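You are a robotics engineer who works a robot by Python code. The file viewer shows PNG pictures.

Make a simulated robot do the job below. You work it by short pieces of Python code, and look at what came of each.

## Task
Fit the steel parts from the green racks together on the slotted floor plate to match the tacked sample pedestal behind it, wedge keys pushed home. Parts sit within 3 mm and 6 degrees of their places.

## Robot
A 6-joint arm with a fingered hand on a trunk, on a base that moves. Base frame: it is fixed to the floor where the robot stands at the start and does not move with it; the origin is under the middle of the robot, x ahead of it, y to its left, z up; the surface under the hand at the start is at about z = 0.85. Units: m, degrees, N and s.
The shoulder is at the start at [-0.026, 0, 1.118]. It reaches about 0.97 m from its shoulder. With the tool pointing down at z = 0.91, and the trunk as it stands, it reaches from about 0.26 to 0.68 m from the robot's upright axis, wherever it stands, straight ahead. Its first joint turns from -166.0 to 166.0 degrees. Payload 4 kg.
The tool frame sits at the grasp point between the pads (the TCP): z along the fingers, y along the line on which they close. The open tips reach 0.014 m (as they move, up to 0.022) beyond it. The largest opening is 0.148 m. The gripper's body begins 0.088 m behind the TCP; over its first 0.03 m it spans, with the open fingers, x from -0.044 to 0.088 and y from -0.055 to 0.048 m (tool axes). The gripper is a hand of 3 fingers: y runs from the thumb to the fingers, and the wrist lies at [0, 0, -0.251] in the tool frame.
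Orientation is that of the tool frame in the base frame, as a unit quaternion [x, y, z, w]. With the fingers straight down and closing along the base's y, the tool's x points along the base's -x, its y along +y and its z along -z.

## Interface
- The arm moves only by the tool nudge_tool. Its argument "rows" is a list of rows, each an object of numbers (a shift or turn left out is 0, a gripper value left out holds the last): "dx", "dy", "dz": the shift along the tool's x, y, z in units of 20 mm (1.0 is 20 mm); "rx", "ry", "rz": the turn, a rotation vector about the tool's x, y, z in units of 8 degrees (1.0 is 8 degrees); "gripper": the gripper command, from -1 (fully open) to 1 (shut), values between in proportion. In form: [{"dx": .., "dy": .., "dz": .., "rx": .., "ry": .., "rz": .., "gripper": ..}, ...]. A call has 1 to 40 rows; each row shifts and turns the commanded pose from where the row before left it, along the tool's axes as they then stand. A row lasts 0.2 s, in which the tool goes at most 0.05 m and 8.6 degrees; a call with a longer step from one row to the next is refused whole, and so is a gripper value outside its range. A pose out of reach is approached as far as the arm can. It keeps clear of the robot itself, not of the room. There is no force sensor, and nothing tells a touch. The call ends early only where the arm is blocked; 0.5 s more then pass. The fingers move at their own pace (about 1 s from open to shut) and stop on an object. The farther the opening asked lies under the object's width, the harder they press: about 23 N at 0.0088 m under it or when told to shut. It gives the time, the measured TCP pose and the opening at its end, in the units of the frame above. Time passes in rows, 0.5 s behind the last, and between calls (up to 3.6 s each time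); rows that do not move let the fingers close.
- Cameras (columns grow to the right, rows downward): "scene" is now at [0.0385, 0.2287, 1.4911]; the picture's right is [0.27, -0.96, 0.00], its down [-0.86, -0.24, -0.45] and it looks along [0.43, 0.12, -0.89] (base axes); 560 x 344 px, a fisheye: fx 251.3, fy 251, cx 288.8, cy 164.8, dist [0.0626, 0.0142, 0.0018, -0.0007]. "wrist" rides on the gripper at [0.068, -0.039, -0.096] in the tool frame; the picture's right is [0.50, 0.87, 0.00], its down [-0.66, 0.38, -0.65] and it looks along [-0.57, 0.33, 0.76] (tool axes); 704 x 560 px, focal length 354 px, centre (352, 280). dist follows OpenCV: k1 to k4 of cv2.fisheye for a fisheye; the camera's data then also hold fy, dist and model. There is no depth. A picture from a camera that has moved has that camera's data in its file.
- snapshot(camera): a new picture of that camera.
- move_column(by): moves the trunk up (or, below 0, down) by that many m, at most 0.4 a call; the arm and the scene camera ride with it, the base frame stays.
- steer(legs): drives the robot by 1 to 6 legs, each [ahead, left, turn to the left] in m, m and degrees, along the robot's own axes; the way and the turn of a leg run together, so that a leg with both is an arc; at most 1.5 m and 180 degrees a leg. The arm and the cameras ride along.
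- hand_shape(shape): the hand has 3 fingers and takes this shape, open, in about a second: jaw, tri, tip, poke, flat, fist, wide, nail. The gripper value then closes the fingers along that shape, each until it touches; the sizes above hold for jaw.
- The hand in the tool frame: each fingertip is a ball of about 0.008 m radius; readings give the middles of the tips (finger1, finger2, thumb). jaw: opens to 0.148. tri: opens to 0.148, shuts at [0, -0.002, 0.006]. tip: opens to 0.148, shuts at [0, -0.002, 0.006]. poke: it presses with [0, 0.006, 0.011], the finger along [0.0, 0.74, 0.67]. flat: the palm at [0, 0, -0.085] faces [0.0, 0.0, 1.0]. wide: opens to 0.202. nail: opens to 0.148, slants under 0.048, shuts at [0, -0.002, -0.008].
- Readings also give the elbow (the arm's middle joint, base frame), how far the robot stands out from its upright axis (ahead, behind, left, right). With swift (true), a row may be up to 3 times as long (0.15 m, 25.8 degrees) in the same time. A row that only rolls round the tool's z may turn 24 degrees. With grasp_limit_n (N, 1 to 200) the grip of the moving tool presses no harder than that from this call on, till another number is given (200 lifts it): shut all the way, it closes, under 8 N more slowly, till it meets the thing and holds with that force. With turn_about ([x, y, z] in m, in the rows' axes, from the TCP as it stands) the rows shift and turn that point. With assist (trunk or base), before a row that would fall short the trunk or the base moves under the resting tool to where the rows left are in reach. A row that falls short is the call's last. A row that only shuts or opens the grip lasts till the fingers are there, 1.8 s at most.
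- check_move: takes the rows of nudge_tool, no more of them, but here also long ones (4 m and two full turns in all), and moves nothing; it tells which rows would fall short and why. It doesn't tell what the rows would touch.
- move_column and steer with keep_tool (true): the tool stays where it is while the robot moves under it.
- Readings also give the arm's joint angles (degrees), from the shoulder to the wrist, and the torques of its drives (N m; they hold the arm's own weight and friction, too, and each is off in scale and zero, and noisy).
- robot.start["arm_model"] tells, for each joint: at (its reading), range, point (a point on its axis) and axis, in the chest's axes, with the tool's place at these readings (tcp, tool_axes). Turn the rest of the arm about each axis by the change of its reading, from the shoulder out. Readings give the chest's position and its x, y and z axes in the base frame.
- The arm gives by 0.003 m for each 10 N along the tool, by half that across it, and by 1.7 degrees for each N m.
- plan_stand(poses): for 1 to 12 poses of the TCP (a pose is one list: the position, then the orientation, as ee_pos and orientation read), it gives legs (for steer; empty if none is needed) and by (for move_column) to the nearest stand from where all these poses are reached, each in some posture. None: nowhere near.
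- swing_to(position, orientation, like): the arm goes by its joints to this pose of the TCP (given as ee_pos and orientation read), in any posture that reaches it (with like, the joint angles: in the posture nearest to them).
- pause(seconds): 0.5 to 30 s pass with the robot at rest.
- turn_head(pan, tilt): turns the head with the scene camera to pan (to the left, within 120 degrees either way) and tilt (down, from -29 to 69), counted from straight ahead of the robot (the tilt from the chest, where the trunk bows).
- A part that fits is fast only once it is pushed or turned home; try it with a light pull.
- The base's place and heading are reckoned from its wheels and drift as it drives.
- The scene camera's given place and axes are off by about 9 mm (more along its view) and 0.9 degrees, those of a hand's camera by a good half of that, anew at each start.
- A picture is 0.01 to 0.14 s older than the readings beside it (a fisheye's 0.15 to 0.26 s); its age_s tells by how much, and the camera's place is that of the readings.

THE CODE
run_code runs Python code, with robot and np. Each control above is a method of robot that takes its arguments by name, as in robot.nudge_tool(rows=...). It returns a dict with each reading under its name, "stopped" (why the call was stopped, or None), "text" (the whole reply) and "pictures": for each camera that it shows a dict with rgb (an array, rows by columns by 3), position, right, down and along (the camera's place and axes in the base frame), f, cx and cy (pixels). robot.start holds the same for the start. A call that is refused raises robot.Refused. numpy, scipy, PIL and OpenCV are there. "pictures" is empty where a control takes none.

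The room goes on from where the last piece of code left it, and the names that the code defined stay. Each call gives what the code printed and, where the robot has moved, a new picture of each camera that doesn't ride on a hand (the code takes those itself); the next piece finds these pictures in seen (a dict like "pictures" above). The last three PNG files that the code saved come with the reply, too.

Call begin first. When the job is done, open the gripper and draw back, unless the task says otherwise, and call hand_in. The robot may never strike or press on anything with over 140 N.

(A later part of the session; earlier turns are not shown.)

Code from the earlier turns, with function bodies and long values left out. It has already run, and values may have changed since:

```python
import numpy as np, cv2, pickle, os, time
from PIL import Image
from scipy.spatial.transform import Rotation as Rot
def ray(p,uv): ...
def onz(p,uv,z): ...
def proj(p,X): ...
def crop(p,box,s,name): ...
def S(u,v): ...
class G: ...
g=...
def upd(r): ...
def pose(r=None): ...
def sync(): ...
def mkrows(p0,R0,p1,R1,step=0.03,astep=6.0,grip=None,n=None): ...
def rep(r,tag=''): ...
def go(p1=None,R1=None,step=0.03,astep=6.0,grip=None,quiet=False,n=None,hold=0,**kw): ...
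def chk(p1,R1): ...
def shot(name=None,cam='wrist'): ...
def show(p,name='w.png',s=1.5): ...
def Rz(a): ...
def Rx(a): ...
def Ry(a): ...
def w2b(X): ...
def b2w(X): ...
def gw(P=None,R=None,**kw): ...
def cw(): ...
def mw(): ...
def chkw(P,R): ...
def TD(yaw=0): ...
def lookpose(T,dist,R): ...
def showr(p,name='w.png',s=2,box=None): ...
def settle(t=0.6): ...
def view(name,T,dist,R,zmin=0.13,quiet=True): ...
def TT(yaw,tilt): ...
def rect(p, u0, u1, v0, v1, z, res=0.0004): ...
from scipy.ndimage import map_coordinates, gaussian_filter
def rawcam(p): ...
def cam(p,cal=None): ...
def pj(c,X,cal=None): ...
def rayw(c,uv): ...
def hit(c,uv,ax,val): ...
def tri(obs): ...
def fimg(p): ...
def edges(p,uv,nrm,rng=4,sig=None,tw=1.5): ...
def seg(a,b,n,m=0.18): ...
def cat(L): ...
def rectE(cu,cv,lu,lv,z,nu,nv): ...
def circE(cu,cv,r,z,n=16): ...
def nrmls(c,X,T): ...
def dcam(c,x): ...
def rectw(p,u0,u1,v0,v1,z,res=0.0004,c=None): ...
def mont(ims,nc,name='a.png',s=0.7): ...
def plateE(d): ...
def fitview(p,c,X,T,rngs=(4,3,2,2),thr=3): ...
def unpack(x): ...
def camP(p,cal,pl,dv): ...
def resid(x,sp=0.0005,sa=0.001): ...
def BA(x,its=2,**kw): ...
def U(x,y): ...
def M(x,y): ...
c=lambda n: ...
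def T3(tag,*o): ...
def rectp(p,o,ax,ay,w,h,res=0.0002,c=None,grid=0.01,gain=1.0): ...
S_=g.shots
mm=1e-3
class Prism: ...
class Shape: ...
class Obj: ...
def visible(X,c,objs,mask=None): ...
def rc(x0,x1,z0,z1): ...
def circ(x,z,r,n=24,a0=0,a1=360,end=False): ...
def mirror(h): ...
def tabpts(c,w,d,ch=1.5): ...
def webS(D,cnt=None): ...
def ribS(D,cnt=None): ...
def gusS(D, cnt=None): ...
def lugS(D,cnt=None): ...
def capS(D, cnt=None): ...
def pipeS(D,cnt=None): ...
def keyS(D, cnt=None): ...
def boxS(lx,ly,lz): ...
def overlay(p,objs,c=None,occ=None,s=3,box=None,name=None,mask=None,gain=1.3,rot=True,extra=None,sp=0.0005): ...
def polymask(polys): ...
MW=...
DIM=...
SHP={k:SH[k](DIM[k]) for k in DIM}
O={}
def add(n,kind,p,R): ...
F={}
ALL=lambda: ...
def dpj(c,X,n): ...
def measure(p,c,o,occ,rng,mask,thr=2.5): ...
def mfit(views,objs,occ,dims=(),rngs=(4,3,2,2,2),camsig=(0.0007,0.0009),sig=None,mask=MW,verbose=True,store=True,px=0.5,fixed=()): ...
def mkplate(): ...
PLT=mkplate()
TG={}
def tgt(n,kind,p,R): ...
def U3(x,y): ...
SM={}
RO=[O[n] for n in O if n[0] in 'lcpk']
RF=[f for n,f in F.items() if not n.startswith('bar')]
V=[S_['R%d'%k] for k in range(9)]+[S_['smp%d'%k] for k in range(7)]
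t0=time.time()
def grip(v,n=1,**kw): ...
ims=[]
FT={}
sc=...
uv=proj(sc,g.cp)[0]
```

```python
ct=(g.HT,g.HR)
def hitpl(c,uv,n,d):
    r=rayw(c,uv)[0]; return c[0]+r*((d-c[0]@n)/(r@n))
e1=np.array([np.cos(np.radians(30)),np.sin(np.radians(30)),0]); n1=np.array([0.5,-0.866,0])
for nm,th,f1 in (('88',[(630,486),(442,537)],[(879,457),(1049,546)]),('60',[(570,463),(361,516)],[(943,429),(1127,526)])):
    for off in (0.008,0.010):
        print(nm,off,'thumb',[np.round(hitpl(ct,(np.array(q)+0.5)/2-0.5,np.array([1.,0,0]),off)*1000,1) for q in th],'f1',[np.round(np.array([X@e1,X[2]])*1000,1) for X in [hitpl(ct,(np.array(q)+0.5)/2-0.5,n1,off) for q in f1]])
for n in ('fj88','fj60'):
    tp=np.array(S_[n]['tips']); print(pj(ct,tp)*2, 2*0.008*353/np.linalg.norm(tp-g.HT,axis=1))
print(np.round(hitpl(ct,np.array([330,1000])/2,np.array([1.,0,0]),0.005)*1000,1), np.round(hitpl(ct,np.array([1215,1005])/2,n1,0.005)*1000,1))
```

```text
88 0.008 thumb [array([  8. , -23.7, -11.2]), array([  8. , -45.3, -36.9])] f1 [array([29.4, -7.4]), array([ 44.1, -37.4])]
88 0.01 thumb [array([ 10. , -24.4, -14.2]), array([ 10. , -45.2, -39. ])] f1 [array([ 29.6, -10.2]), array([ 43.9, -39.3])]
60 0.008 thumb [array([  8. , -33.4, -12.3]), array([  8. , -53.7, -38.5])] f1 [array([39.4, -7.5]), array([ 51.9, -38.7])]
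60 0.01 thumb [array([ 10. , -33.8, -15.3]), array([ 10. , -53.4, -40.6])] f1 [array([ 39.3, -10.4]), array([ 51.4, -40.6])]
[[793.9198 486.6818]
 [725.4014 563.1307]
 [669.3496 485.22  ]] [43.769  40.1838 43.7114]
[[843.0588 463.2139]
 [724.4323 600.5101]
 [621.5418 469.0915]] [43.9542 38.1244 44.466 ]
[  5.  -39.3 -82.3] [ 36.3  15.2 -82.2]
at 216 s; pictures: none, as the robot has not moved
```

```python
src=r'''
AZ=[np.array([np.cos(a),np.sin(a),0]) for a in np.radians([30,150,270])]
def r_of(v): return (0.148*(1-v)/2+0.016)/2
def fingers(rs=None,tips=None):
    """spheres (tool frame) of the three fingers"""
    C=[];Rr=[]
    for k,e in enumerate(AZ):
        if tips is not None: tp=np.array(tips[k]); r=tp@e
        else: r=rs if np.isscalar(rs) else rs[k]; tp=e*r+[0,0,0.006]
        dz=tp[2]-0.006
        J=[tp,e*(r+0.0145-0.12*max(0,r-0.03))+[0,0,-0.010+dz*0.7],e*(0.0336+0.86*r-0.3*max(0,r-0.03))+[0,0,-0.0385+dz*0.4],e*0.039+[0,0,-0.09]]; rad=[0.008,0.009,0.0105,0.0115]
        for i in range(3):
            for t in np.linspace(0,1,8): C.append(J[i]*(1-t)+J[i+1]*t); Rr.append(rad[i]*(1-t)+rad[i+1]*t)
    return np.array(C),np.array(Rr)
def fmask(tips,grow=0.0018):
    C,Rr=fingers(tips=tips); m=np.zeros((560,704),np.uint8); ct=(g.HT,g.HR)
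    a=np.linspace(0,2*np.pi,14,endpoint=False); prev=None
    for i,(c_,r) in enumerate(zip(C,Rr)):
        d=c_-g.HT; D=np.linalg.norm(d); d/=D; e1=np.cross(d,[0,0.1,1]); e1/=np.linalg.norm(e1); e2=np.cross(d,e1); r=(r+grow)/np.sqrt(1-((r+grow)/D)**2)
        uv=np.clip(pj(ct,c_+r*(np.cos(a)[:,None]*e1+np.sin(a)[:,None]*e2)),-2000,2000).astype(np.int32)
        cv2.fillConvexPoly(m,cv2.convexHull(uv if i%24==0 else np.vstack([uv,prev])),1); prev=uv
    cv2.fillPoly(m,[np.array([(60,560),(100,500),(230,500),(260,525),(340,505),(430,505),(520,540),(545,490),(680,490),(704,560)],np.int32)],1)
    return m>0
def sdist(o,X):
    Xl=(X-o.p)@o.R; best=np.full(len(X),9.)
    for q in o.shape.prs:
        d2=np.full(len(X),-9.)
        for k,poly in enumerate(q.polys):
            cn=(poly*1e4).astype(np.float32).reshape(-1,1,2)
            s=np.array([cv2.pointPolygonTest(cn,(float(x[0]*1e4),float(x[2]*1e4)),True) for x in Xl])*1e-4
            d2=np.maximum(d2,s if k else -s)
        dy=np.maximum(q.y0-Xl[:,1],Xl[:,1]-q.y1)
        best=np.minimum(best,np.where((d2>0)&(dy>0),np.hypot(d2,dy),np.maximum(d2,dy)))
    return best
def clear(P,R,r,objs,lim=8):
    C,Rr=fingers(r); C=np.vstack([C,[[0,0,-0.13],g.HT+[0,0,-0.005]]]); Rr=np.r_[Rr,0.05,0.022]; X=C@R.T+P; out={}
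    for o in objs:
        if np.linalg.norm(o.p-P)>0.25: continue
        d=sdist(o,X)-Rr; k=d.argmin()
        if d[k]<lim*mm: out[o.name+('' if o.name not in out else '2')]=(round(d[k]*1000,1),['f1','f2','th','body'][k//24],int(k%24))
    return out
def tool_of(c):
    R=c[1]@g.HR.T; return c[0]-R@g.HT,R
def cam_of(P,R): return P+R@g.HT,R@g.HR
def rv(R): return np.degrees(Rot.from_matrix(R).as_rotvec())
def mv(P=None,R=None,**kw):
    """move with the learnt offset between commanded and seen pose"""
    kw.setdefault('quiet',True)
    return gw(None if P is None else np.array(P,float)-g.bias,R,**kw)
def rel(d=(0,0,0),dR=None,**kw):
    P,R=cw(); kw.setdefault('quiet',True)
    return gw(P+np.array(d,float),R if dR is None else dR@R,**kw)
def look(name=None,t=0.5):
    if t: settle(t)
    p=shot(name); p['mask']=MW if g.last['shape']=='wide' else fmask(p['tips']); p['W']=(g.O.copy(),g.W.copy()); g.p=p
    return p
def world(): return list(O.values())+list(F.values())+[PLT]+list(SM.values())
def near(objs,c,d=0.35): return [o for o in objs if np.linalg.norm(o.p-c[0])<d]
def bbox(p,objs,m=25,c=None):
    uv=np.vstack([pj(c or cam(p),o.pts()[0]) for o in objs]); lo=np.clip(uv.min(0)-m,0,[704,560]); hi=np.clip(uv.max(0)+m,0,[704,560])
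    return (lo[0],lo[1],hi[0],hi[1])
def ov(p,objs,name='a.png',focus=None,m=25,size=1200,both=False,**kw):
    b=bbox(p,focus or objs,m); s=size/max(b[2]-b[0],b[3]-b[1])
    im=overlay(p,objs,occ=near(world(),cam(p)),s=s,box=b,mask=p.get('mask'),**kw)
    if both: im=np.hstack([im,overlay(p,[],s=s,box=b,**kw)])
    if name: Image.fromarray(im).save(name)
    return im
'''
open('h9.py','w').write(src); exec(src)
g.bias=np.array([0.6,-3.0,1.1])*mm
def grasp_pose(o,x,h,R,y0=-0.0037):
    """tool pose with the tips' middle at local (x,0,h) of the part"""
    return o.p+o.R@np.array([x*mm,0,h*mm])-R@np.array([0,y0,0.006]),R
P,R=grasp_pose(O['lug1'],0,44,TD(-90)); print(P)
for r in (0.0147,0.02,0.024): print(r,clear(P,R,r,world(),12))
grip(0.55)
mv([P[0],P[1]+0.1,0.16],R); mv([P[0],P[1],0.16],R); mv(P+[0,0,0.04],R); p=look(t=1)
im=overlay(p,near(world(),cam(p)),s=2,mask=p['mask']); m=cv2.resize(p['mask'].astype(np.uint8),None,fx=2,fy=2)[::-1,::-1]
cn,_=cv2.findContours(np.ascontiguousarray(m),cv2.RETR_LIST,cv2.CHAIN_APPROX_NONE); cv2.drawContours(im,cn,-1,(255,255,0),1); Image.fromarray(im).save('a.png')
```

```text
[ 0.0435 -0.2602  0.0536]
0.0147 {'lug1': (np.float64(-0.0), 'th', 0), 'pipe2': (np.float64(2.8), 'th', 13)}
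0.02 {'lug1': (np.float64(2.7), 'f2', 0), 'pipe2': (np.float64(0.9), 'th', 13)}
0.024 {'lug1': (np.float64(5.0), 'f2', 0), 'pipe2': (np.float64(0.0), 'th', 13)}
at 221 s; pictures: scene, a.png
```

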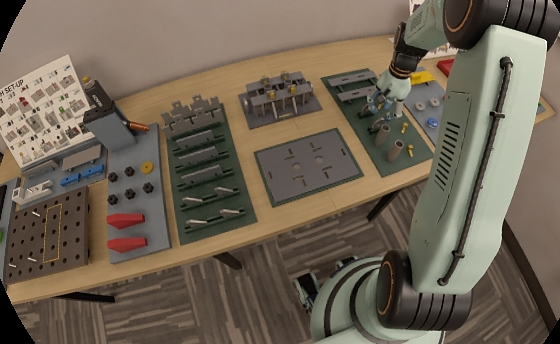

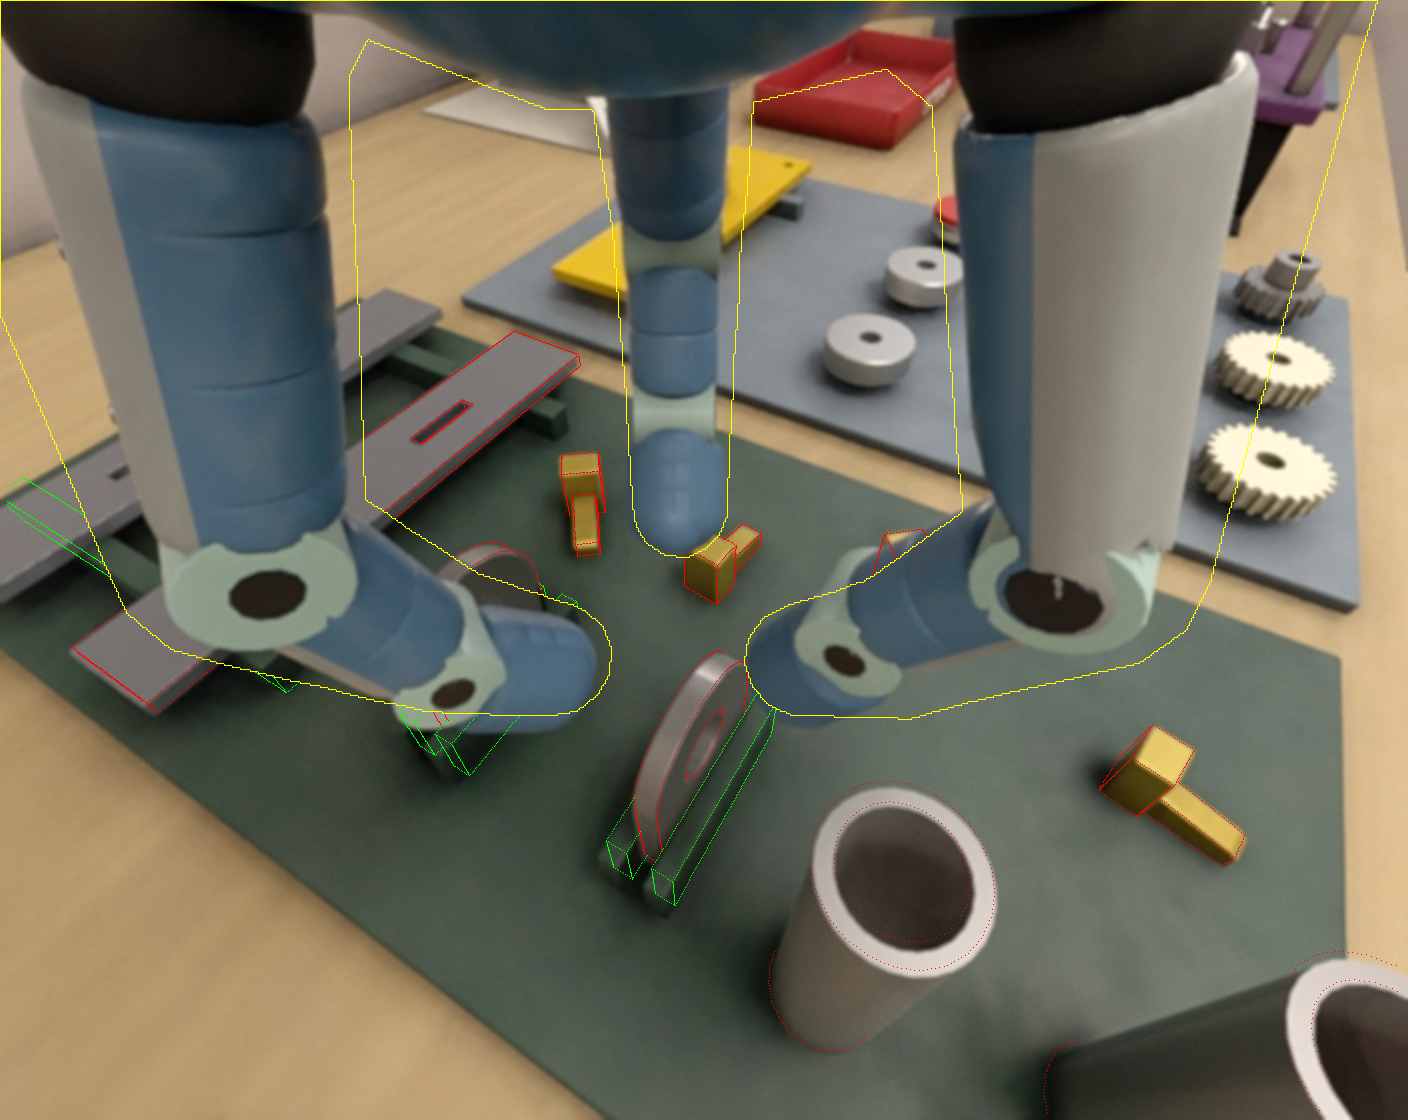

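```python
src=r'''
_f0=fingers
def fmask(tips,grow=0.0022):
    C,Rr=fingers(tips=np.array(tips)+[0,0,0.002]); Rr=np.maximum(Rr,0.0088); m=np.zeros((560,704),np.uint8); ct=(g.HT,g.HR)
    a=np.linspace(0,2*np.pi,14,endpoint=False); prev=None
    for i,(c_,r) in enumerate(zip(C,Rr)):
        d=c_-g.HT; D=np.linalg.norm(d); d/=D; e1=np.cross(d,[0,0.1,1]); e1/=np.linalg.norm(e1); e2=np.cross(d,e1); r=r+(grow if i%24<12 else 0.0005); r=r/np.sqrt(1-(r/D)**2)
        uv=np.clip(pj(ct,c_+r*(np.cos(a)[:,None]*e1+np.sin(a)[:,None]*e2)),-2000,2000).astype(np.int32)
        cv2.fillConvexPoly(m,cv2.convexHull(uv if i%24==0 else np.vstack([uv,prev])),1); prev=uv
    cv2.fillPoly(m,[np.array([(60,560),(100,500),(230,500),(260,525),(340,505),(430,505),(520,540),(545,490),(680,490),(704,560)],np.int32)],1)
    return m>0
def locate(p,objs=(),refs=None,rngs=(5,3,2,2),verbose=False,camsig=(0.0012,0.002)):
    """fit the camera on the refs (taken as fixed) and the objs' poses"""
    c=cam(p); occ=near(world(),c)
    refs=[o for o in (occ if refs is None else refs) if o not in objs and o is not getattr(g,'held',None)]
    mfit([p],list(objs),occ,fixed=refs,rngs=rngs,verbose=verbose,camsig=camsig)
    P,R=tool_of(cam(p)); g.P,g.R=P,R
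    return P,R
def servo(Pt,Rt,refs=None,tol=0.4,atol=0.3,n=4,gain=0.8,obj=None,gfun=None):
    for i in range(n+1):
        p=look(); P,R=locate(p,[obj] if obj else [],refs)
        if gfun: Pt,Rt=gfun()
        e=Pt-P; a=rv(Rt@R.T); print(' servo',i,np.round(e*1000,1),np.round(a,2),'cam shift',np.round((cam(p)[0]-cam(p,g.cal)[0])*1000,1))
        if (abs(e).max()<tol*mm and abs(a).max()<atol) or i==n: break
        assert abs(e).max()<0.008 and abs(a).max()<4
        rel(e*gain,Rot.from_rotvec(np.radians(a*gain)).as_matrix())
    return p
g.held=None
'''
open('h10.py','w').write(src); exec(src)
o=O['lug2']; P,R=grasp_pose(o,0,44,TD(-90)); print(clear(P,R,0.022,world(),12))
rel([0,0,0.02]); mv(P+[0,0,0.06]); mv(P+[0,0,0.025]); servo(P+[0,0,0.025],R)
rel([0,0,-0.025],step=0.008); p=servo(P,R)
ov(p,near(world(),cam(p)),focus=[o],m=90)
```

```text
{'lug2': (np.float64(3.6), 'f1', 0)}
 servo 0 [-0.   1.3  1.6] [-0.12  0.14  0.07] cam shift [ 0.2 -1.1 -1.4]
 servo 1 [-0.4  0.3 -0.4] [-0.13  0.14  0.07] cam shift [ 0.7 -1.1 -1.9]
 servo 2 [ 0.2 -0.9 -0.4] [ 0.35 -0.03  0.06] cam shift [ 0.6 -0.7 -0. ]
 servo 3 [-0.5  0.1  0.2] [-0.13  0.15  0.06] cam shift [ 0.8 -1.4 -0.8]
 servo 4 [ 0.4 -0.3  0.1] [-0.14  0.15  0.06] cam shift [ 1.  -0.  -0.4]
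 servo 0 [ 0.6  0.  -0.3] [-0.13  0.14  0.08] cam shift [ 1.3 -0.6 -0.7]
 servo 1 [-0.2  0.5 -0.4] [ 0.15 -0.5   0.06] cam shift [ 0.6 -0.2 -1.1]
 servo 2 [ 0.3 -0.8  0.5] [-0.12  0.15  0.08] cam shift [ 0.3  0.2 -1.2]
 servo 3 [-0.7 -0.5  0.6] [-0.1   0.14  0.08] cam shift [ 0.5 -0.2 -1.6]
 servo 4 [ 0.7  0.1 -0.5] [ 0.34 -0.03 -0.43] cam shift [ 1.6 -0.9 -1.5]
at 234 s; pictures: scene, a.png
```

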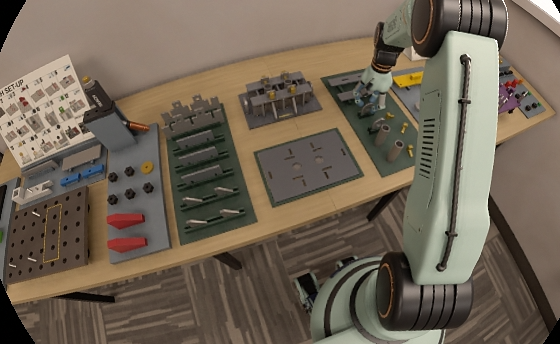

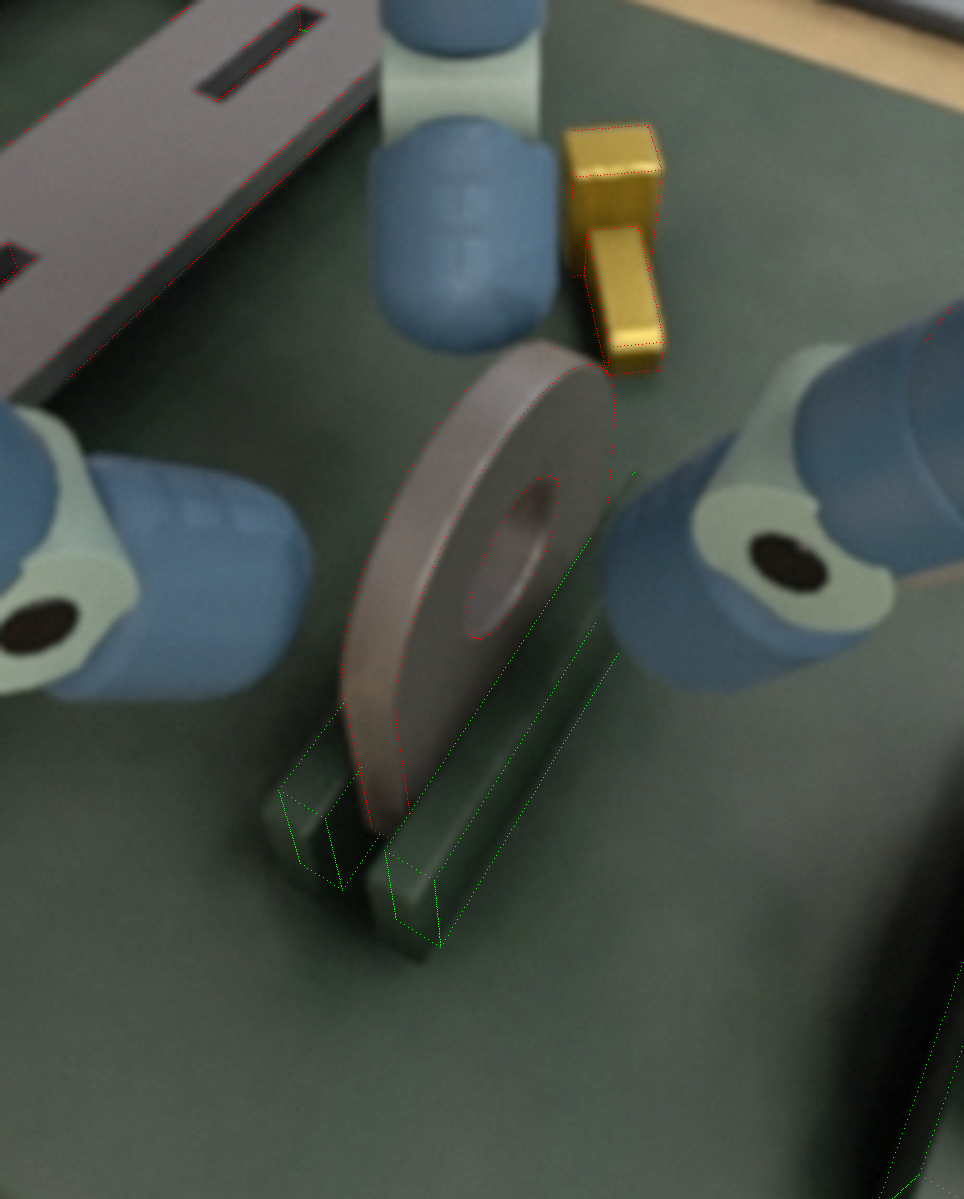

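```python
r=grip(1.0,n=3); rep(r); print(r['fingertips'])
p=look(); o.sig=(2,2,1,3,5,3); locate(p,[o],verbose=True)
print('in tool',np.round((o.p-g.P)@g.R*1000,1), rv(g.R.T@o.R@(TD(-90).T@Rz(-90)).T))
ov(p,[o],m=70,both=True,size=900);
```

```text
t236 pos [ 0.6653 -0.0305  0.9111] err mm [ 0.5 -2.4  0.3] deg [-0.2 -0.2  0.1] w 0.0032 
[[0.0053, 0.0052, 0.0053], [-0.0048, 0.0043, 0.0049], [0.0, -0.0113, 0.0064]]
n 655 med 0.28
lug2 [ 110.1 -259.9    4.8] rot [ 0.5 -2.1  0.5] sd [0.48 0.42 0.65] [0.8  0.48 0.63] 48 0.24

in tool [ 1.1 -2.7 49.1] [-1.1544  0.9049  0.513 ]
at 237 s; pictures: scene, a.png
```

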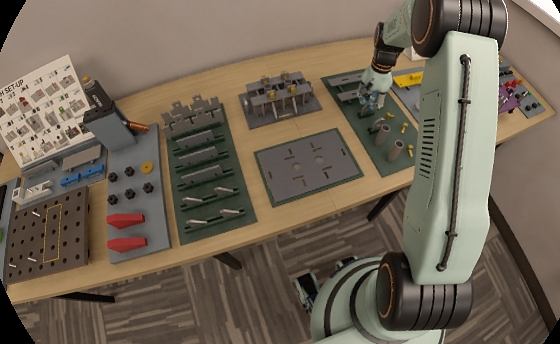

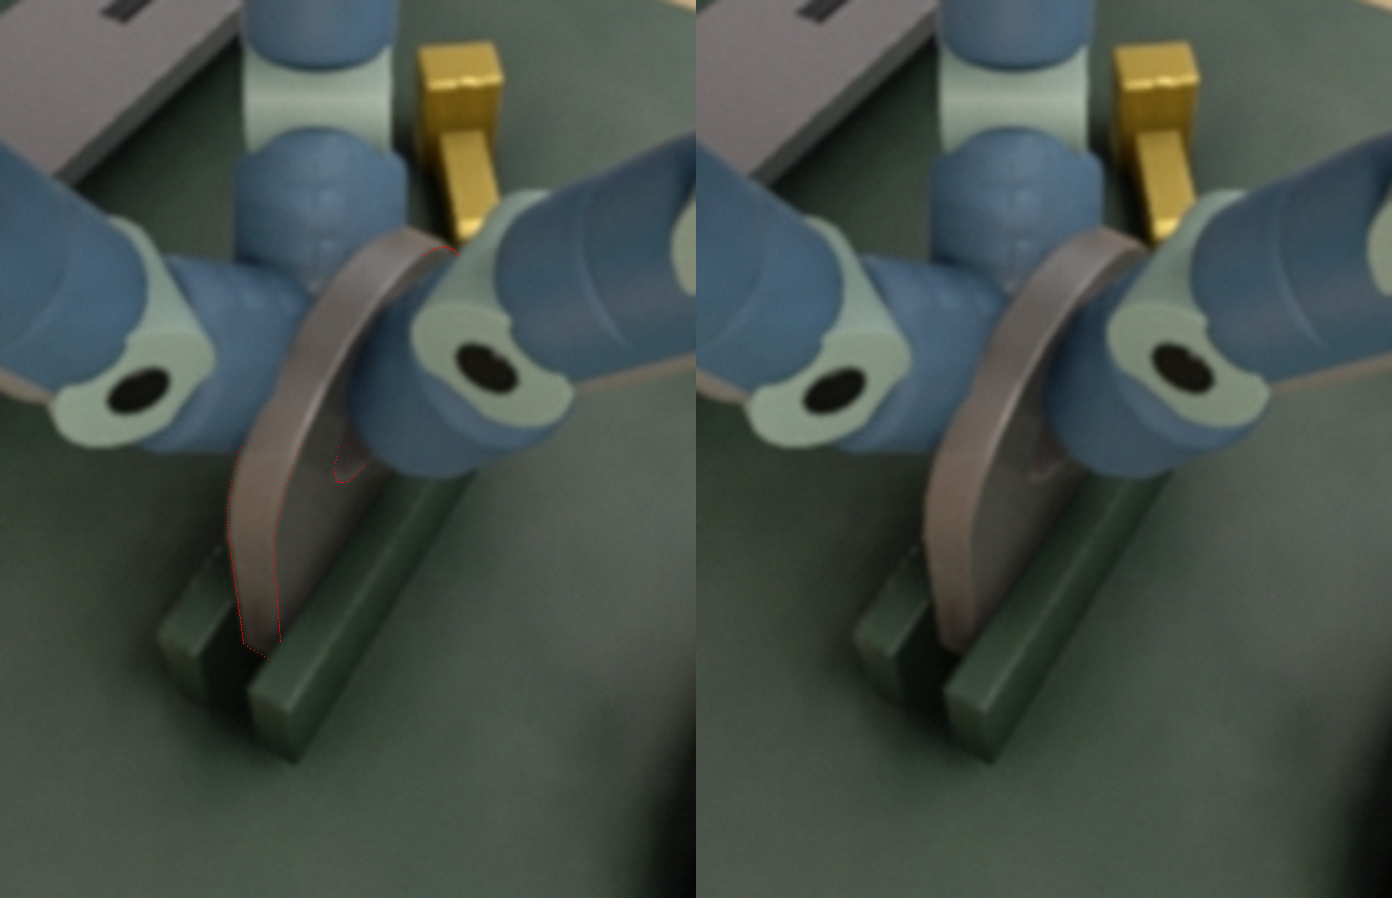

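```python
src=r'''
class Hand:
    name='hand'
    def __init__(s,p):
        C,Rr=fingers(tips=np.array(p['tips'])+[0,0,0.0015]); s.Cc=(C-g.HT)@g.HR; s.Rr=np.maximum(Rr,0.0088)+np.where(np.arange(72)%24<14,0.0012,0.0)
PALM=polymask([[(60,560),(100,500),(230,500),(260,525),(340,505),(430,505),(520,540),(545,490),(680,490),(704,560)]])
def visible(X,c,objs,mask=None):
    Y=(X-c[0])@c[1]; uv=pj(c,X); ok=(Y[:,2]>0.02)&(uv[:,0]>3)&(uv[:,0]<700)&(uv[:,1]>3)&(uv[:,1]<556)
    hand=None
    if isinstance(mask,Hand): hand=mask; mask=PALM
    if mask is not None:
        k=np.where(ok)[0]; ok[k]&=~mask[np.round(uv[k,1]).astype(int),np.round(uv[k,0]).astype(int)]
    if hand is not None:
        k=np.where(ok)[0]; D=np.linalg.norm(Y[k],axis=1); d=Y[k]/D[:,None]; t=d@hand.Cc.T
        ok[k]&=~(((hand.Cc**2).sum(1)-t**2<hand.Rr**2)&(t<D[:,None]+0.001)).any(1)
    for o in objs:
        k=np.where(ok)[0]
        if len(k)==0: break
        ok[k]&=~o.blocks(X[k],c[0])
    return ok
def look(name=None,t=0.5):
    if t: settle(t)
    p=shot(name); p['mask']=MW if g.last['shape']=='wide' else Hand(p); p['W']=(g.O.copy(),g.W.copy()); g.p=p
    return p
def attach(o):
    g.held=o; g.hp=(o.p-g.P)@g.R; g.hR=g.R.T@o.R
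def carry(P,R):
    g.held.p=P+R@g.hp; g.held.R=R@g.hR
def see(p,refs=None,sig=(1,1,1,2,2,2),rngs=(4,3,2,2),verbose=False,dims=()):
    """camera from the refs, then the held part"""
    o=g.held; carry(*tool_of(cam(p))); locate(p,[],refs); carry(g.P,g.R); o.sig=sig
    p['keep']=True; p['sig']=(1e-6,1e-6)
    mfit([p],[o],near(world(),cam(p)),rngs=rngs,verbose=verbose,dims=dims)
    del p['sig']; p['keep']=False
    attach(o); p['held']=(o.p.copy(),o.R.copy())
def inhand(R0=None):
    return 'in hand '+str(np.round(g.hp*1000,2))+' '+str(np.round(rv(g.hR@(g.hR0 if R0 is None else R0).T),2))+' n%d r%.2f'%g.held.res+' sd '+str(np.round(g.held.sd[:3]*1000,2))
'''
open('h11.py','w').write(src); exec(src)
attach(o); g.hR0=TD(-90).T@Rz(-90)
rel([0,0,0.03],step=0.006); p=look(); see(p); print(inhand(),g.last['fingertips'])
a=ov(p,[o],m=40,both=True,size=700)
rel([0,0,0.08]); mv([0,-0.116,0.16],TD(-180),astep=8); mv([0,-0.116,0.085]); p=look(t=1); see(p,[PLT]); print(inhand(),g.last['fingertips'])
ov(p,[o,PLT],'b.png',focus=[o],m=40,both=True,size=800); show(p,'c.png',1.5)
```

```text
in hand [ 1.18 -1.91 49.73] [-1.84  1.25  0.03] n94 r0.19 sd [0.17 0.24 0.49] [[0.0053, 0.0052, 0.0053], [-0.0048, 0.0043, 0.0049], [0.0, -0.0113, 0.0064]]
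in hand [ 0.55 -1.35 50.6 ] [-1.93  0.9  -0.89] n85 r0.34 sd [0.25 0.18 0.56] [[0.0053, 0.0052, 0.0053], [-0.0048, 0.0043, 0.0049], [0.0, -0.0113, 0.0064]]
at 244 s; pictures: scene, a.png, b.png, c.png
```

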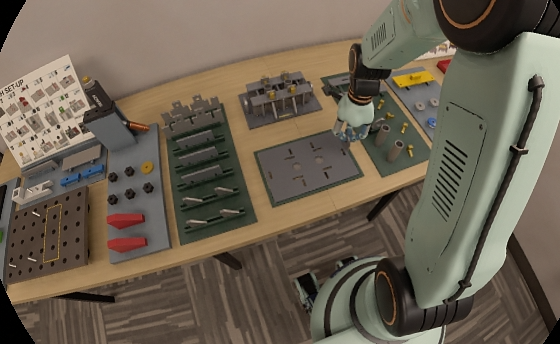

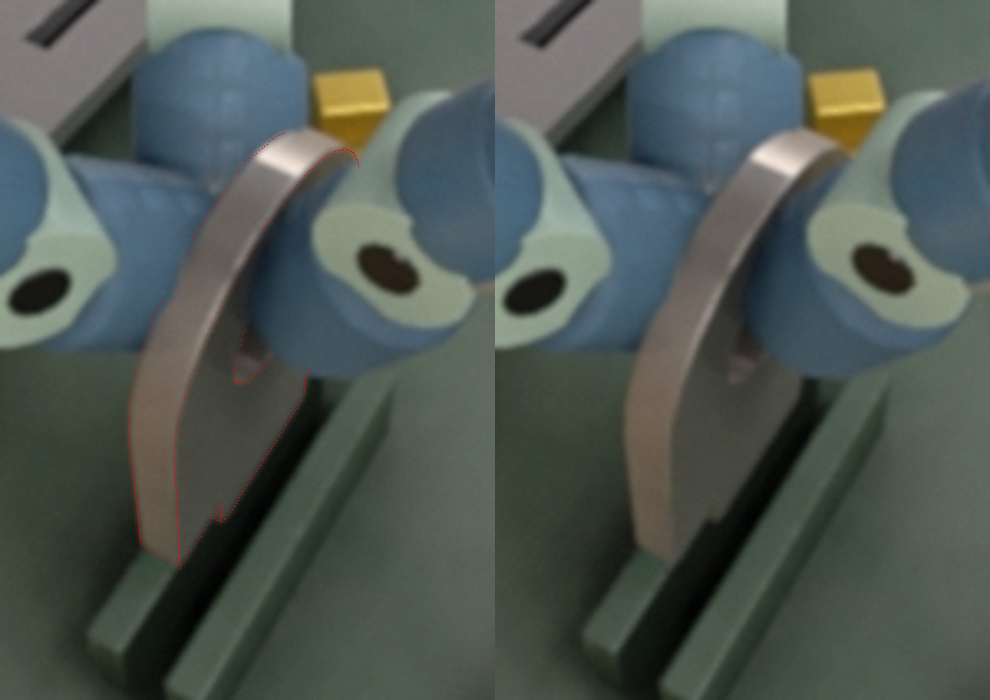

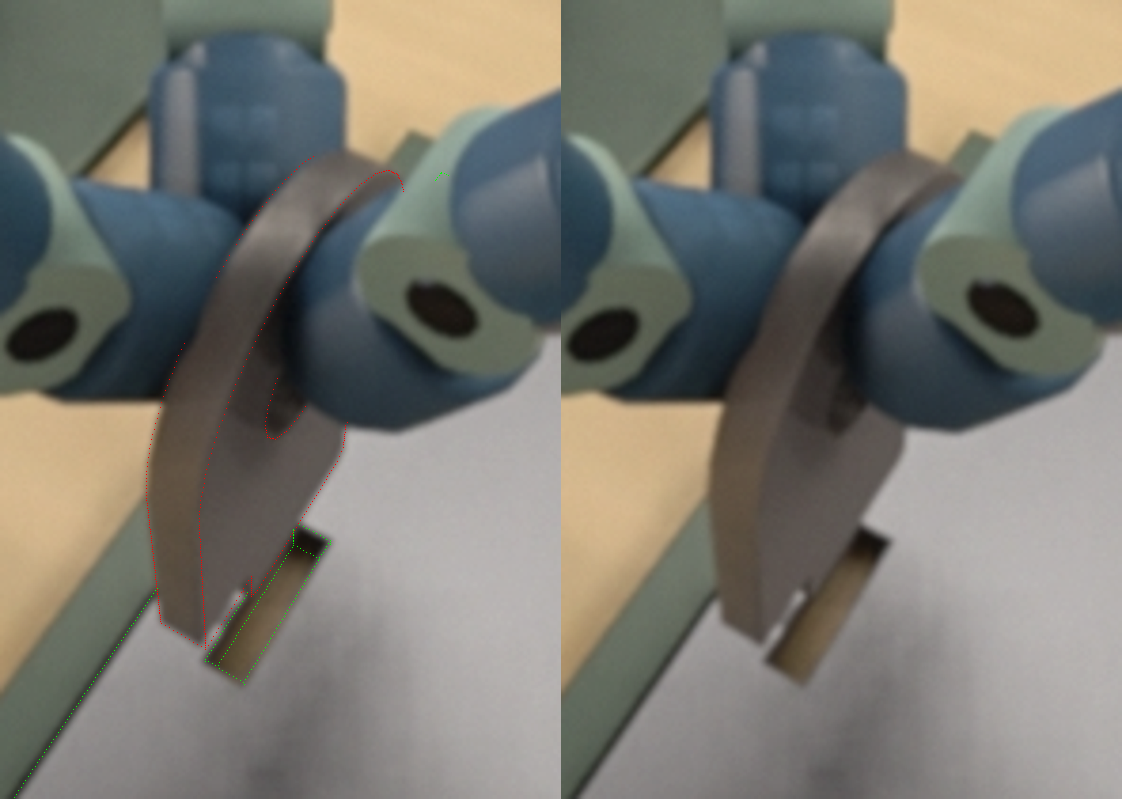

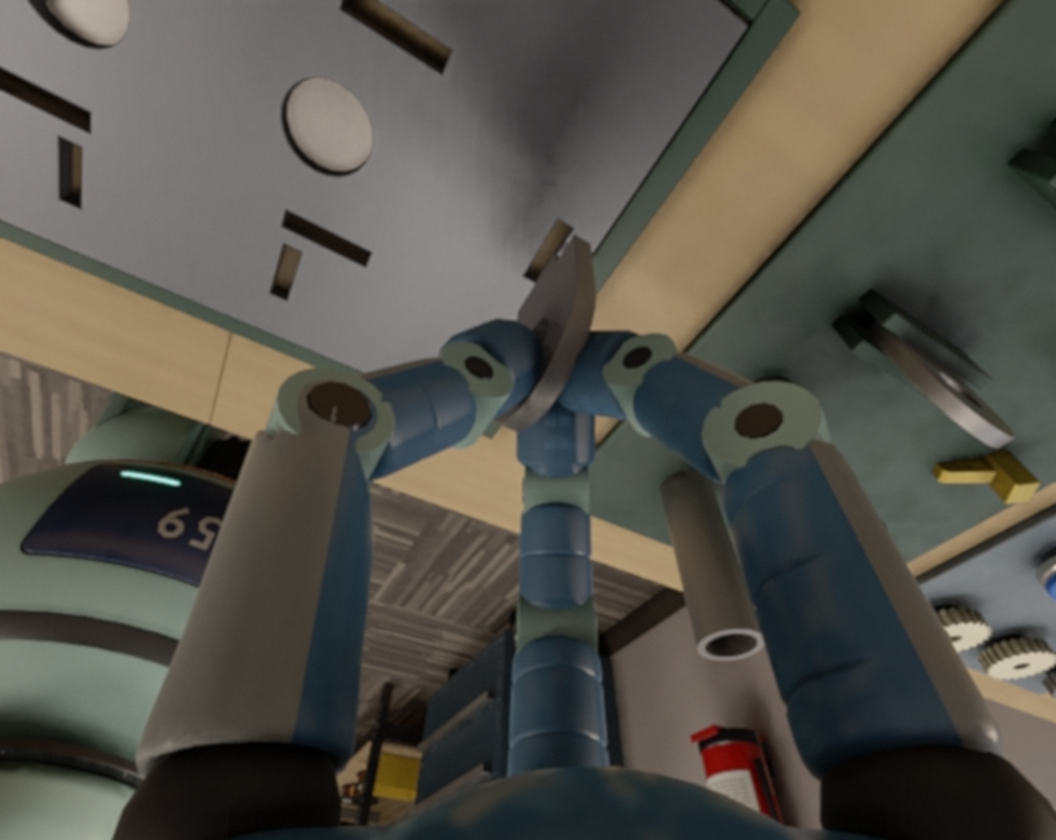

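```python
import copy
def setgamma(gm):
    g.gamma=gm
    for q in g.shots.values(): q.pop('fl',None)
src=r'''
def fimg(p):
    if 'fl' not in p: p['fl']=gaussian_filter((p['rgb'].astype(np.float32)/255)**g.gamma,(0.6,0.6,0))
    return p['fl']
def edges(p,uv,nrm,rng=4,sig=None,tw=1.5):
    im=fimg(p); s=np.arange(-rng-0.5,rng+0.51,0.25); t=np.linspace(-tw,tw,5)
    tan=np.c_[-nrm[:,1],nrm[:,0]]
    Q=uv[:,None,None,:]+s[None,:,None,None]*nrm[:,None,None,:]+t[None,None,:,None]*tan[:,None,None,:]
    pr=np.stack([map_coordinates(im[...,k],[Q[...,1],Q[...,0]],order=1,mode='nearest').mean(2) for k in range(3)],-1)
    d=pr[:,4:]-pr[:,:-4]; m=np.sqrt((d**2).mean(-1)); ss=s[2:-2]
    pg=255*pr**(1/g.gamma); mg=np.sqrt(((pg[:,4:]-pg[:,:-4])**2).mean(-1))
    m=gaussian_filter(m,(0,1.3),mode='nearest')
    pk=np.zeros_like(m,bool); pk[:,1:-1]=(m[:,1:-1]>=m[:,:-2])&(m[:,1:-1]>m[:,2:])
    sc=np.sqrt(mg)*pk*np.exp(-0.5*(ss/(sig or rng*0.7))**2)
    i=np.clip(sc.argmax(1),1,len(ss)-2); k=np.arange(len(uv))
    a,b,c=m[k,i-1],m[k,i],m[k,i+1]
    off=ss[i]+0.25*np.clip(0.5*(a-c)/(a-2*b+c-1e-12),-1,1)
    ok=(sc.max(1)>0)&(uv[:,0]>rng+2)&(uv[:,0]<702-rng)&(uv[:,1]>rng+2)&(uv[:,1]<558-rng)
    return off,mg[k,i]*ok
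'''
open('h12.py','w').write(src); exec(src)
for gm in (1.0,1.6,2.2):
    setgamma(gm)
    # signed offset of edges against the sign of their contrast, on rack parts and the sample
    rows=[]
    for n in ['L0','L1','L5','L6','L7','L8','R1','R2','R4','R5','R8','smp3','smp4','smp5']:
        p=S_[n]; c_=cam(p); occ=near([q for q in world() if q.name!='lug2'],c_,0.45)
        for q in occ:
            if getattr(q,'kind','') not in ('rib','cap','gus','web'): continue
            k,uv,nn,off,st=measure(p,c_,q,occ,2,MW,8)
            if len(k)==0: continue
            gr=p['rgb'].astype(float).mean(2); a_=map_coordinates(gr,(uv+nn*(off[:,None]+2)).T[::-1],order=1); b_=map_coordinates(gr,(uv+nn*(off[:,None]-2)).T[::-1],order=1)
            rows.append(np.c_[off,(a_-b_)/(a_+b_)])
    rows=np.vstack(rows); k=abs(rows[:,0])<1.2
    print(gm,len(rows),'median',np.median(abs(rows[:,0])).round(3),'slope',np.polyfit(rows[k,1],rows[k,0],1))
    # slot widths
    w_=[]
    for n in ['pl3','pl5','pl8','c10','c11','c12','c16','c17']:
        p=S_[n]; c_=cam(p)
        for su in (-1,1):
            for sv in (-1,1):
                X=np.array([[su*0.035+e*0.0033,sv*0.045+t,0] for e in (-1,1) for t in np.linspace(-0.008,0.008,5)]); T=np.tile([0,1.,0],(10,1))
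                uv,nn=nrmls(c_,X,T); off,st=edges(p,uv,nn,2); h=hit(c_,uv+nn*off[:,None],2,0)[:,0]; w_.append(np.median(h[5:])-np.median(h[:5]))
    print('  slot width',np.round(np.percentile(w_,[10,50,90])*1000,2))
```

```text
1.0 6778 median 0.181 slope [-0.1252  0.0093]
  slot width [6.   6.58 6.89]
1.6 6669 median 0.198 slope [0.2788 0.0113]
  slot width [6.32 6.85 7.11]
2.2 6482 median 0.275 slope [0.6085 0.0142]
  slot width [6.56 7.08 7.31]
at 244 s; pictures: none, as the robot has not moved
```

```python
setgamma(1.15)
src=r'''
def handfit(ps,dims=(),sig=(1,1,1,2,2,2),rngs=(3,2,2,2),verbose=False):
    o=g.held; P0=(o.p,o.R); o.p,o.R=g.hp.copy(),g.hR.copy(); o.sig=sig
    vs=[dict(rgb=p['rgb'],fl=fimg(p),mask=p['mask'],fix=(g.HT,g.HR),keep=True,sig=(1e-6,1e-6)) for p in ps]
    mfit(vs,[o],[o],dims=dims,rngs=rngs,verbose=verbose)
    g.hp,g.hR=o.p.copy(),o.R.copy(); o.p,o.R=P0
def handov(p,name='a.png',size=800,m=25,gain=1.3):
    o=g.held; q=Obj('h',o.shape,g.hp,g.hR); ct=(g.HT,g.HR); b=bbox(p,[q],m,c=ct); s=size/max(b[2]-b[0],b[3]-b[1])
    im=np.hstack([overlay(p,[q],c=ct,s=s,box=b,mask=p['mask'],gain=gain),overlay(p,[],c=ct,s=s,box=b,gain=gain)])
    if name: Image.fromarray(im).save(name)
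    return im
'''
open('h13.py','w').write(src); exec(src)
H=[g.p]
mv([0.10,-0.116,0.11]); H.append(look())
mv([0.03,-0.07,0.11]); H.append(look())
for p in H:
    handfit([p]); print(inhand())
handfit(H,dims=[('lug','bw'),('lug','bd')],verbose=True); print(inhand())
handov(H[1],'a.png',900); handov(H[2],'b.png',900);
```

```text
in hand [ 0.39 -1.2  51.1 ] [-1.85  1.23 -0.69] n83 r0.32 sd [0.25 0.18 0.56]
in hand [ 0.32 -1.05 51.26] [-1.96  1.68 -0.33] n89 r0.25 sd [0.24 0.16 0.51]
in hand [ 0.31 -0.99 51.44] [-1.94  1.99 -0.25] n74 r0.20 sd [0.25 0.16 0.51]
n 242 med 0.19
lug2 [ 0.3 -1.  51.7] rot [0.2 0.2 0.2] sd [0.16 0.14 0.36] [0.16 0.4  0.21] 242 0.19
lug.bw=23.38(0.83) lug.bd=6.24(0.65)
in hand [ 0.28 -1.05 51.72] [-1.76  2.16 -0.08] n242 r0.19 sd [0.16 0.14 0.36]
at 248 s; pictures: scene, a.png, b.png
```

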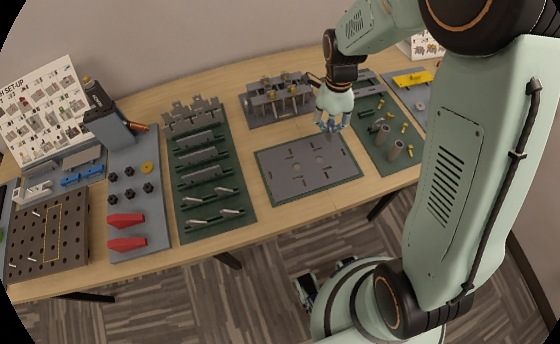

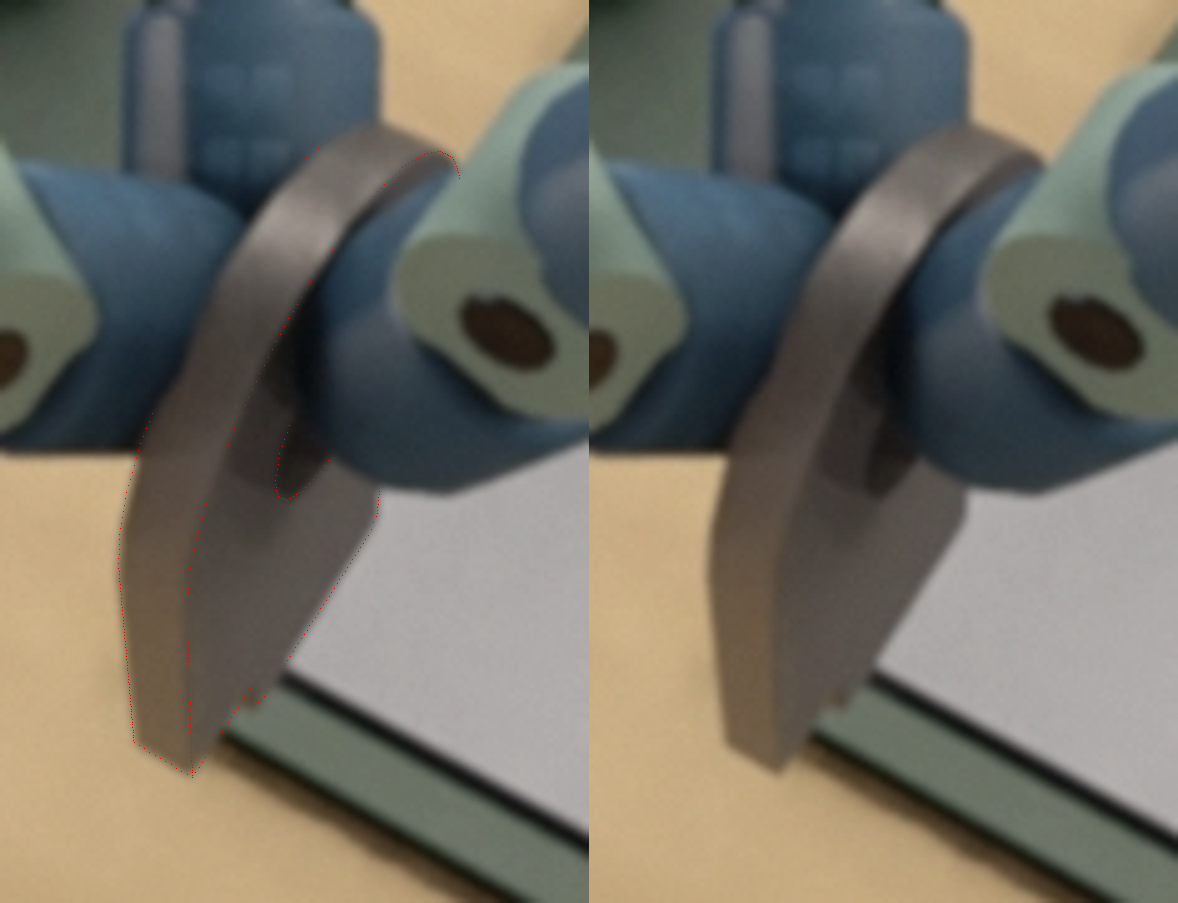

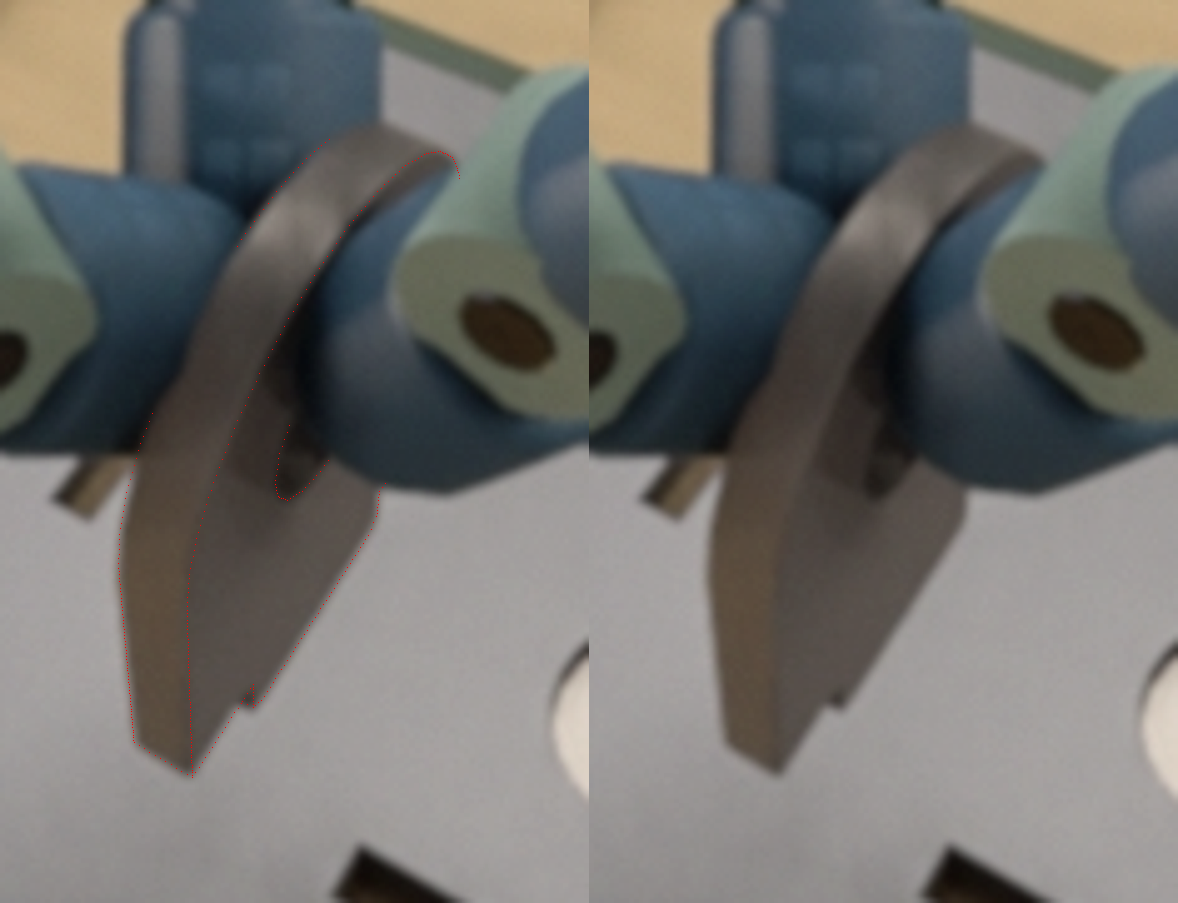

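```python
src=r'''
def tool_for(T,d=(0,0,0)):
    R=T.R@g.hR.T; return T.p+np.array(d,float)*mm-R@g.hp,R
def perr(T,ref=(0,0,0)):
    o=g.held; ref=np.array(ref,float)*mm
    return ((o.p+o.R@ref)-(T.p+T.R@ref))*1000, rv(o.R@T.R.T)
def obs_(T,ref,refs=None,refit=None,tag=''):
    p=look(); carry(*tool_of(cam(p))); locate(p,[],refs or [PLT]); 
    if refit: handfit([p],sig=refit)
    carry(g.P,g.R); e,a=perr(T,ref); p['held']=(g.held.p.copy(),g.held.R.copy())
    Pc,Rc=cw()
    print(tag,'err',np.round(e,2),'ang',np.round(a,2),'seen-cmd',np.round((g.P-Pc)*1000,1),'tq',g.last['joint torques'][1:4:2],inhand() if refit else '')
    return e,a
def approach(T,ref,hs,off=(0,0),refs=None,gain=0.8,atol=0.7,refit=None,e=None):
    if e is None: e,a=obs_(T,ref,refs,refit,'start')
    else: a=np.zeros(3)
    for h in hs:
        d=np.array([(off[0]-e[0])*gain,(off[1]-e[1])*gain,h-e[2]])*mm; dR=None
        assert abs(d[:2]).max()<0.008
        if abs(a).max()>atol:
            dR=Rot.from_rotvec(-np.radians(a)).as_matrix(); v=g.held.p+g.held.R@(np.array(ref)*mm)-g.P; d=d+v-dR@v
        rel(d,dR,step=0.006); e,a=obs_(T,ref,refs,refit,'h=%.1f'%h)
    return e,a
'''
open('h14.py','w').write(src); exec(src)
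DIM['lug'].update(bw=23.6,bd=6.8); SHP['lug']=lugS(DIM['lug'],SHP['lug'].cnt)
for q in list(O.values())+list(TG.values())+list(SM.values()): q.shape=SHP[q.kind]
g.hp=g.hp+(g.hp-g.HT)*((0.0504-g.hp[2])/(g.hp[2]-g.HT[2])); handfit(H,sig=(1,1,0.05,2,2,2)); print(inhand())
T=TG['lugR']; T.R=Rz(180)
print(rv(T.R@g.hR.T@TD(-180).T))
P,R=tool_for(T,(0,0,30)); mv(P,R)
ref=(0,0,-7); e,a=approach(T,ref,[20,14,11,10,9,8.3])
ov(g.p,[o,PLT],'a.png',focus=[o],m=30,both=True,size=900);
```

```text
in hand [ 0.59 -1.32 50.41] [-2.07  1.15 -0.65] n253 r0.29 sd [0.12 0.06 0.05]
[ 2.0713  1.1457 -0.6456]
start err [ 0.76  0.41 29.57] ang [-0.32  0.12 -0.33] seen-cmd [ 1.5 -2.3  0.7] tq [-14.53, -6.03] 
h=20.0 err [-0.43 -0.29 21.71] ang [-0.26  0.15 -0.38] seen-cmd [ 0.9 -2.7  2.4] tq [-14.81, -5.83] 
h=14.0 err [-0.04 -0.34 14.5 ] ang [-0.32  0.09 -0.3 ] seen-cmd [ 0.9 -2.9  2.9] tq [-14.42, -5.77] 
h=11.0 err [ 0.1   0.69 10.85] ang [-0.25  0.16 -0.34] seen-cmd [ 1.1 -2.2  2.7] tq [-14.77, -5.68] 
h=10.0 err [-0.09 -0.48  9.94] ang [-0.25  0.06 -0.36] seen-cmd [ 0.9 -2.9  2.7] tq [-14.79, -5.57] 
h=9.0 err [-0.06 -0.4   8.5 ] ang [-0.2   0.07 -0.31] seen-cmd [ 0.8 -3.2  2.2] tq [-14.85, -5.6] 
h=8.3 err [0.05 0.65 7.8 ] ang [-0.18  0.15 -0.37] seen-cmd [ 1.  -2.5  1.7] tq [-14.86, -5.6]
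at 255 s; pictures: scene, a.png
```

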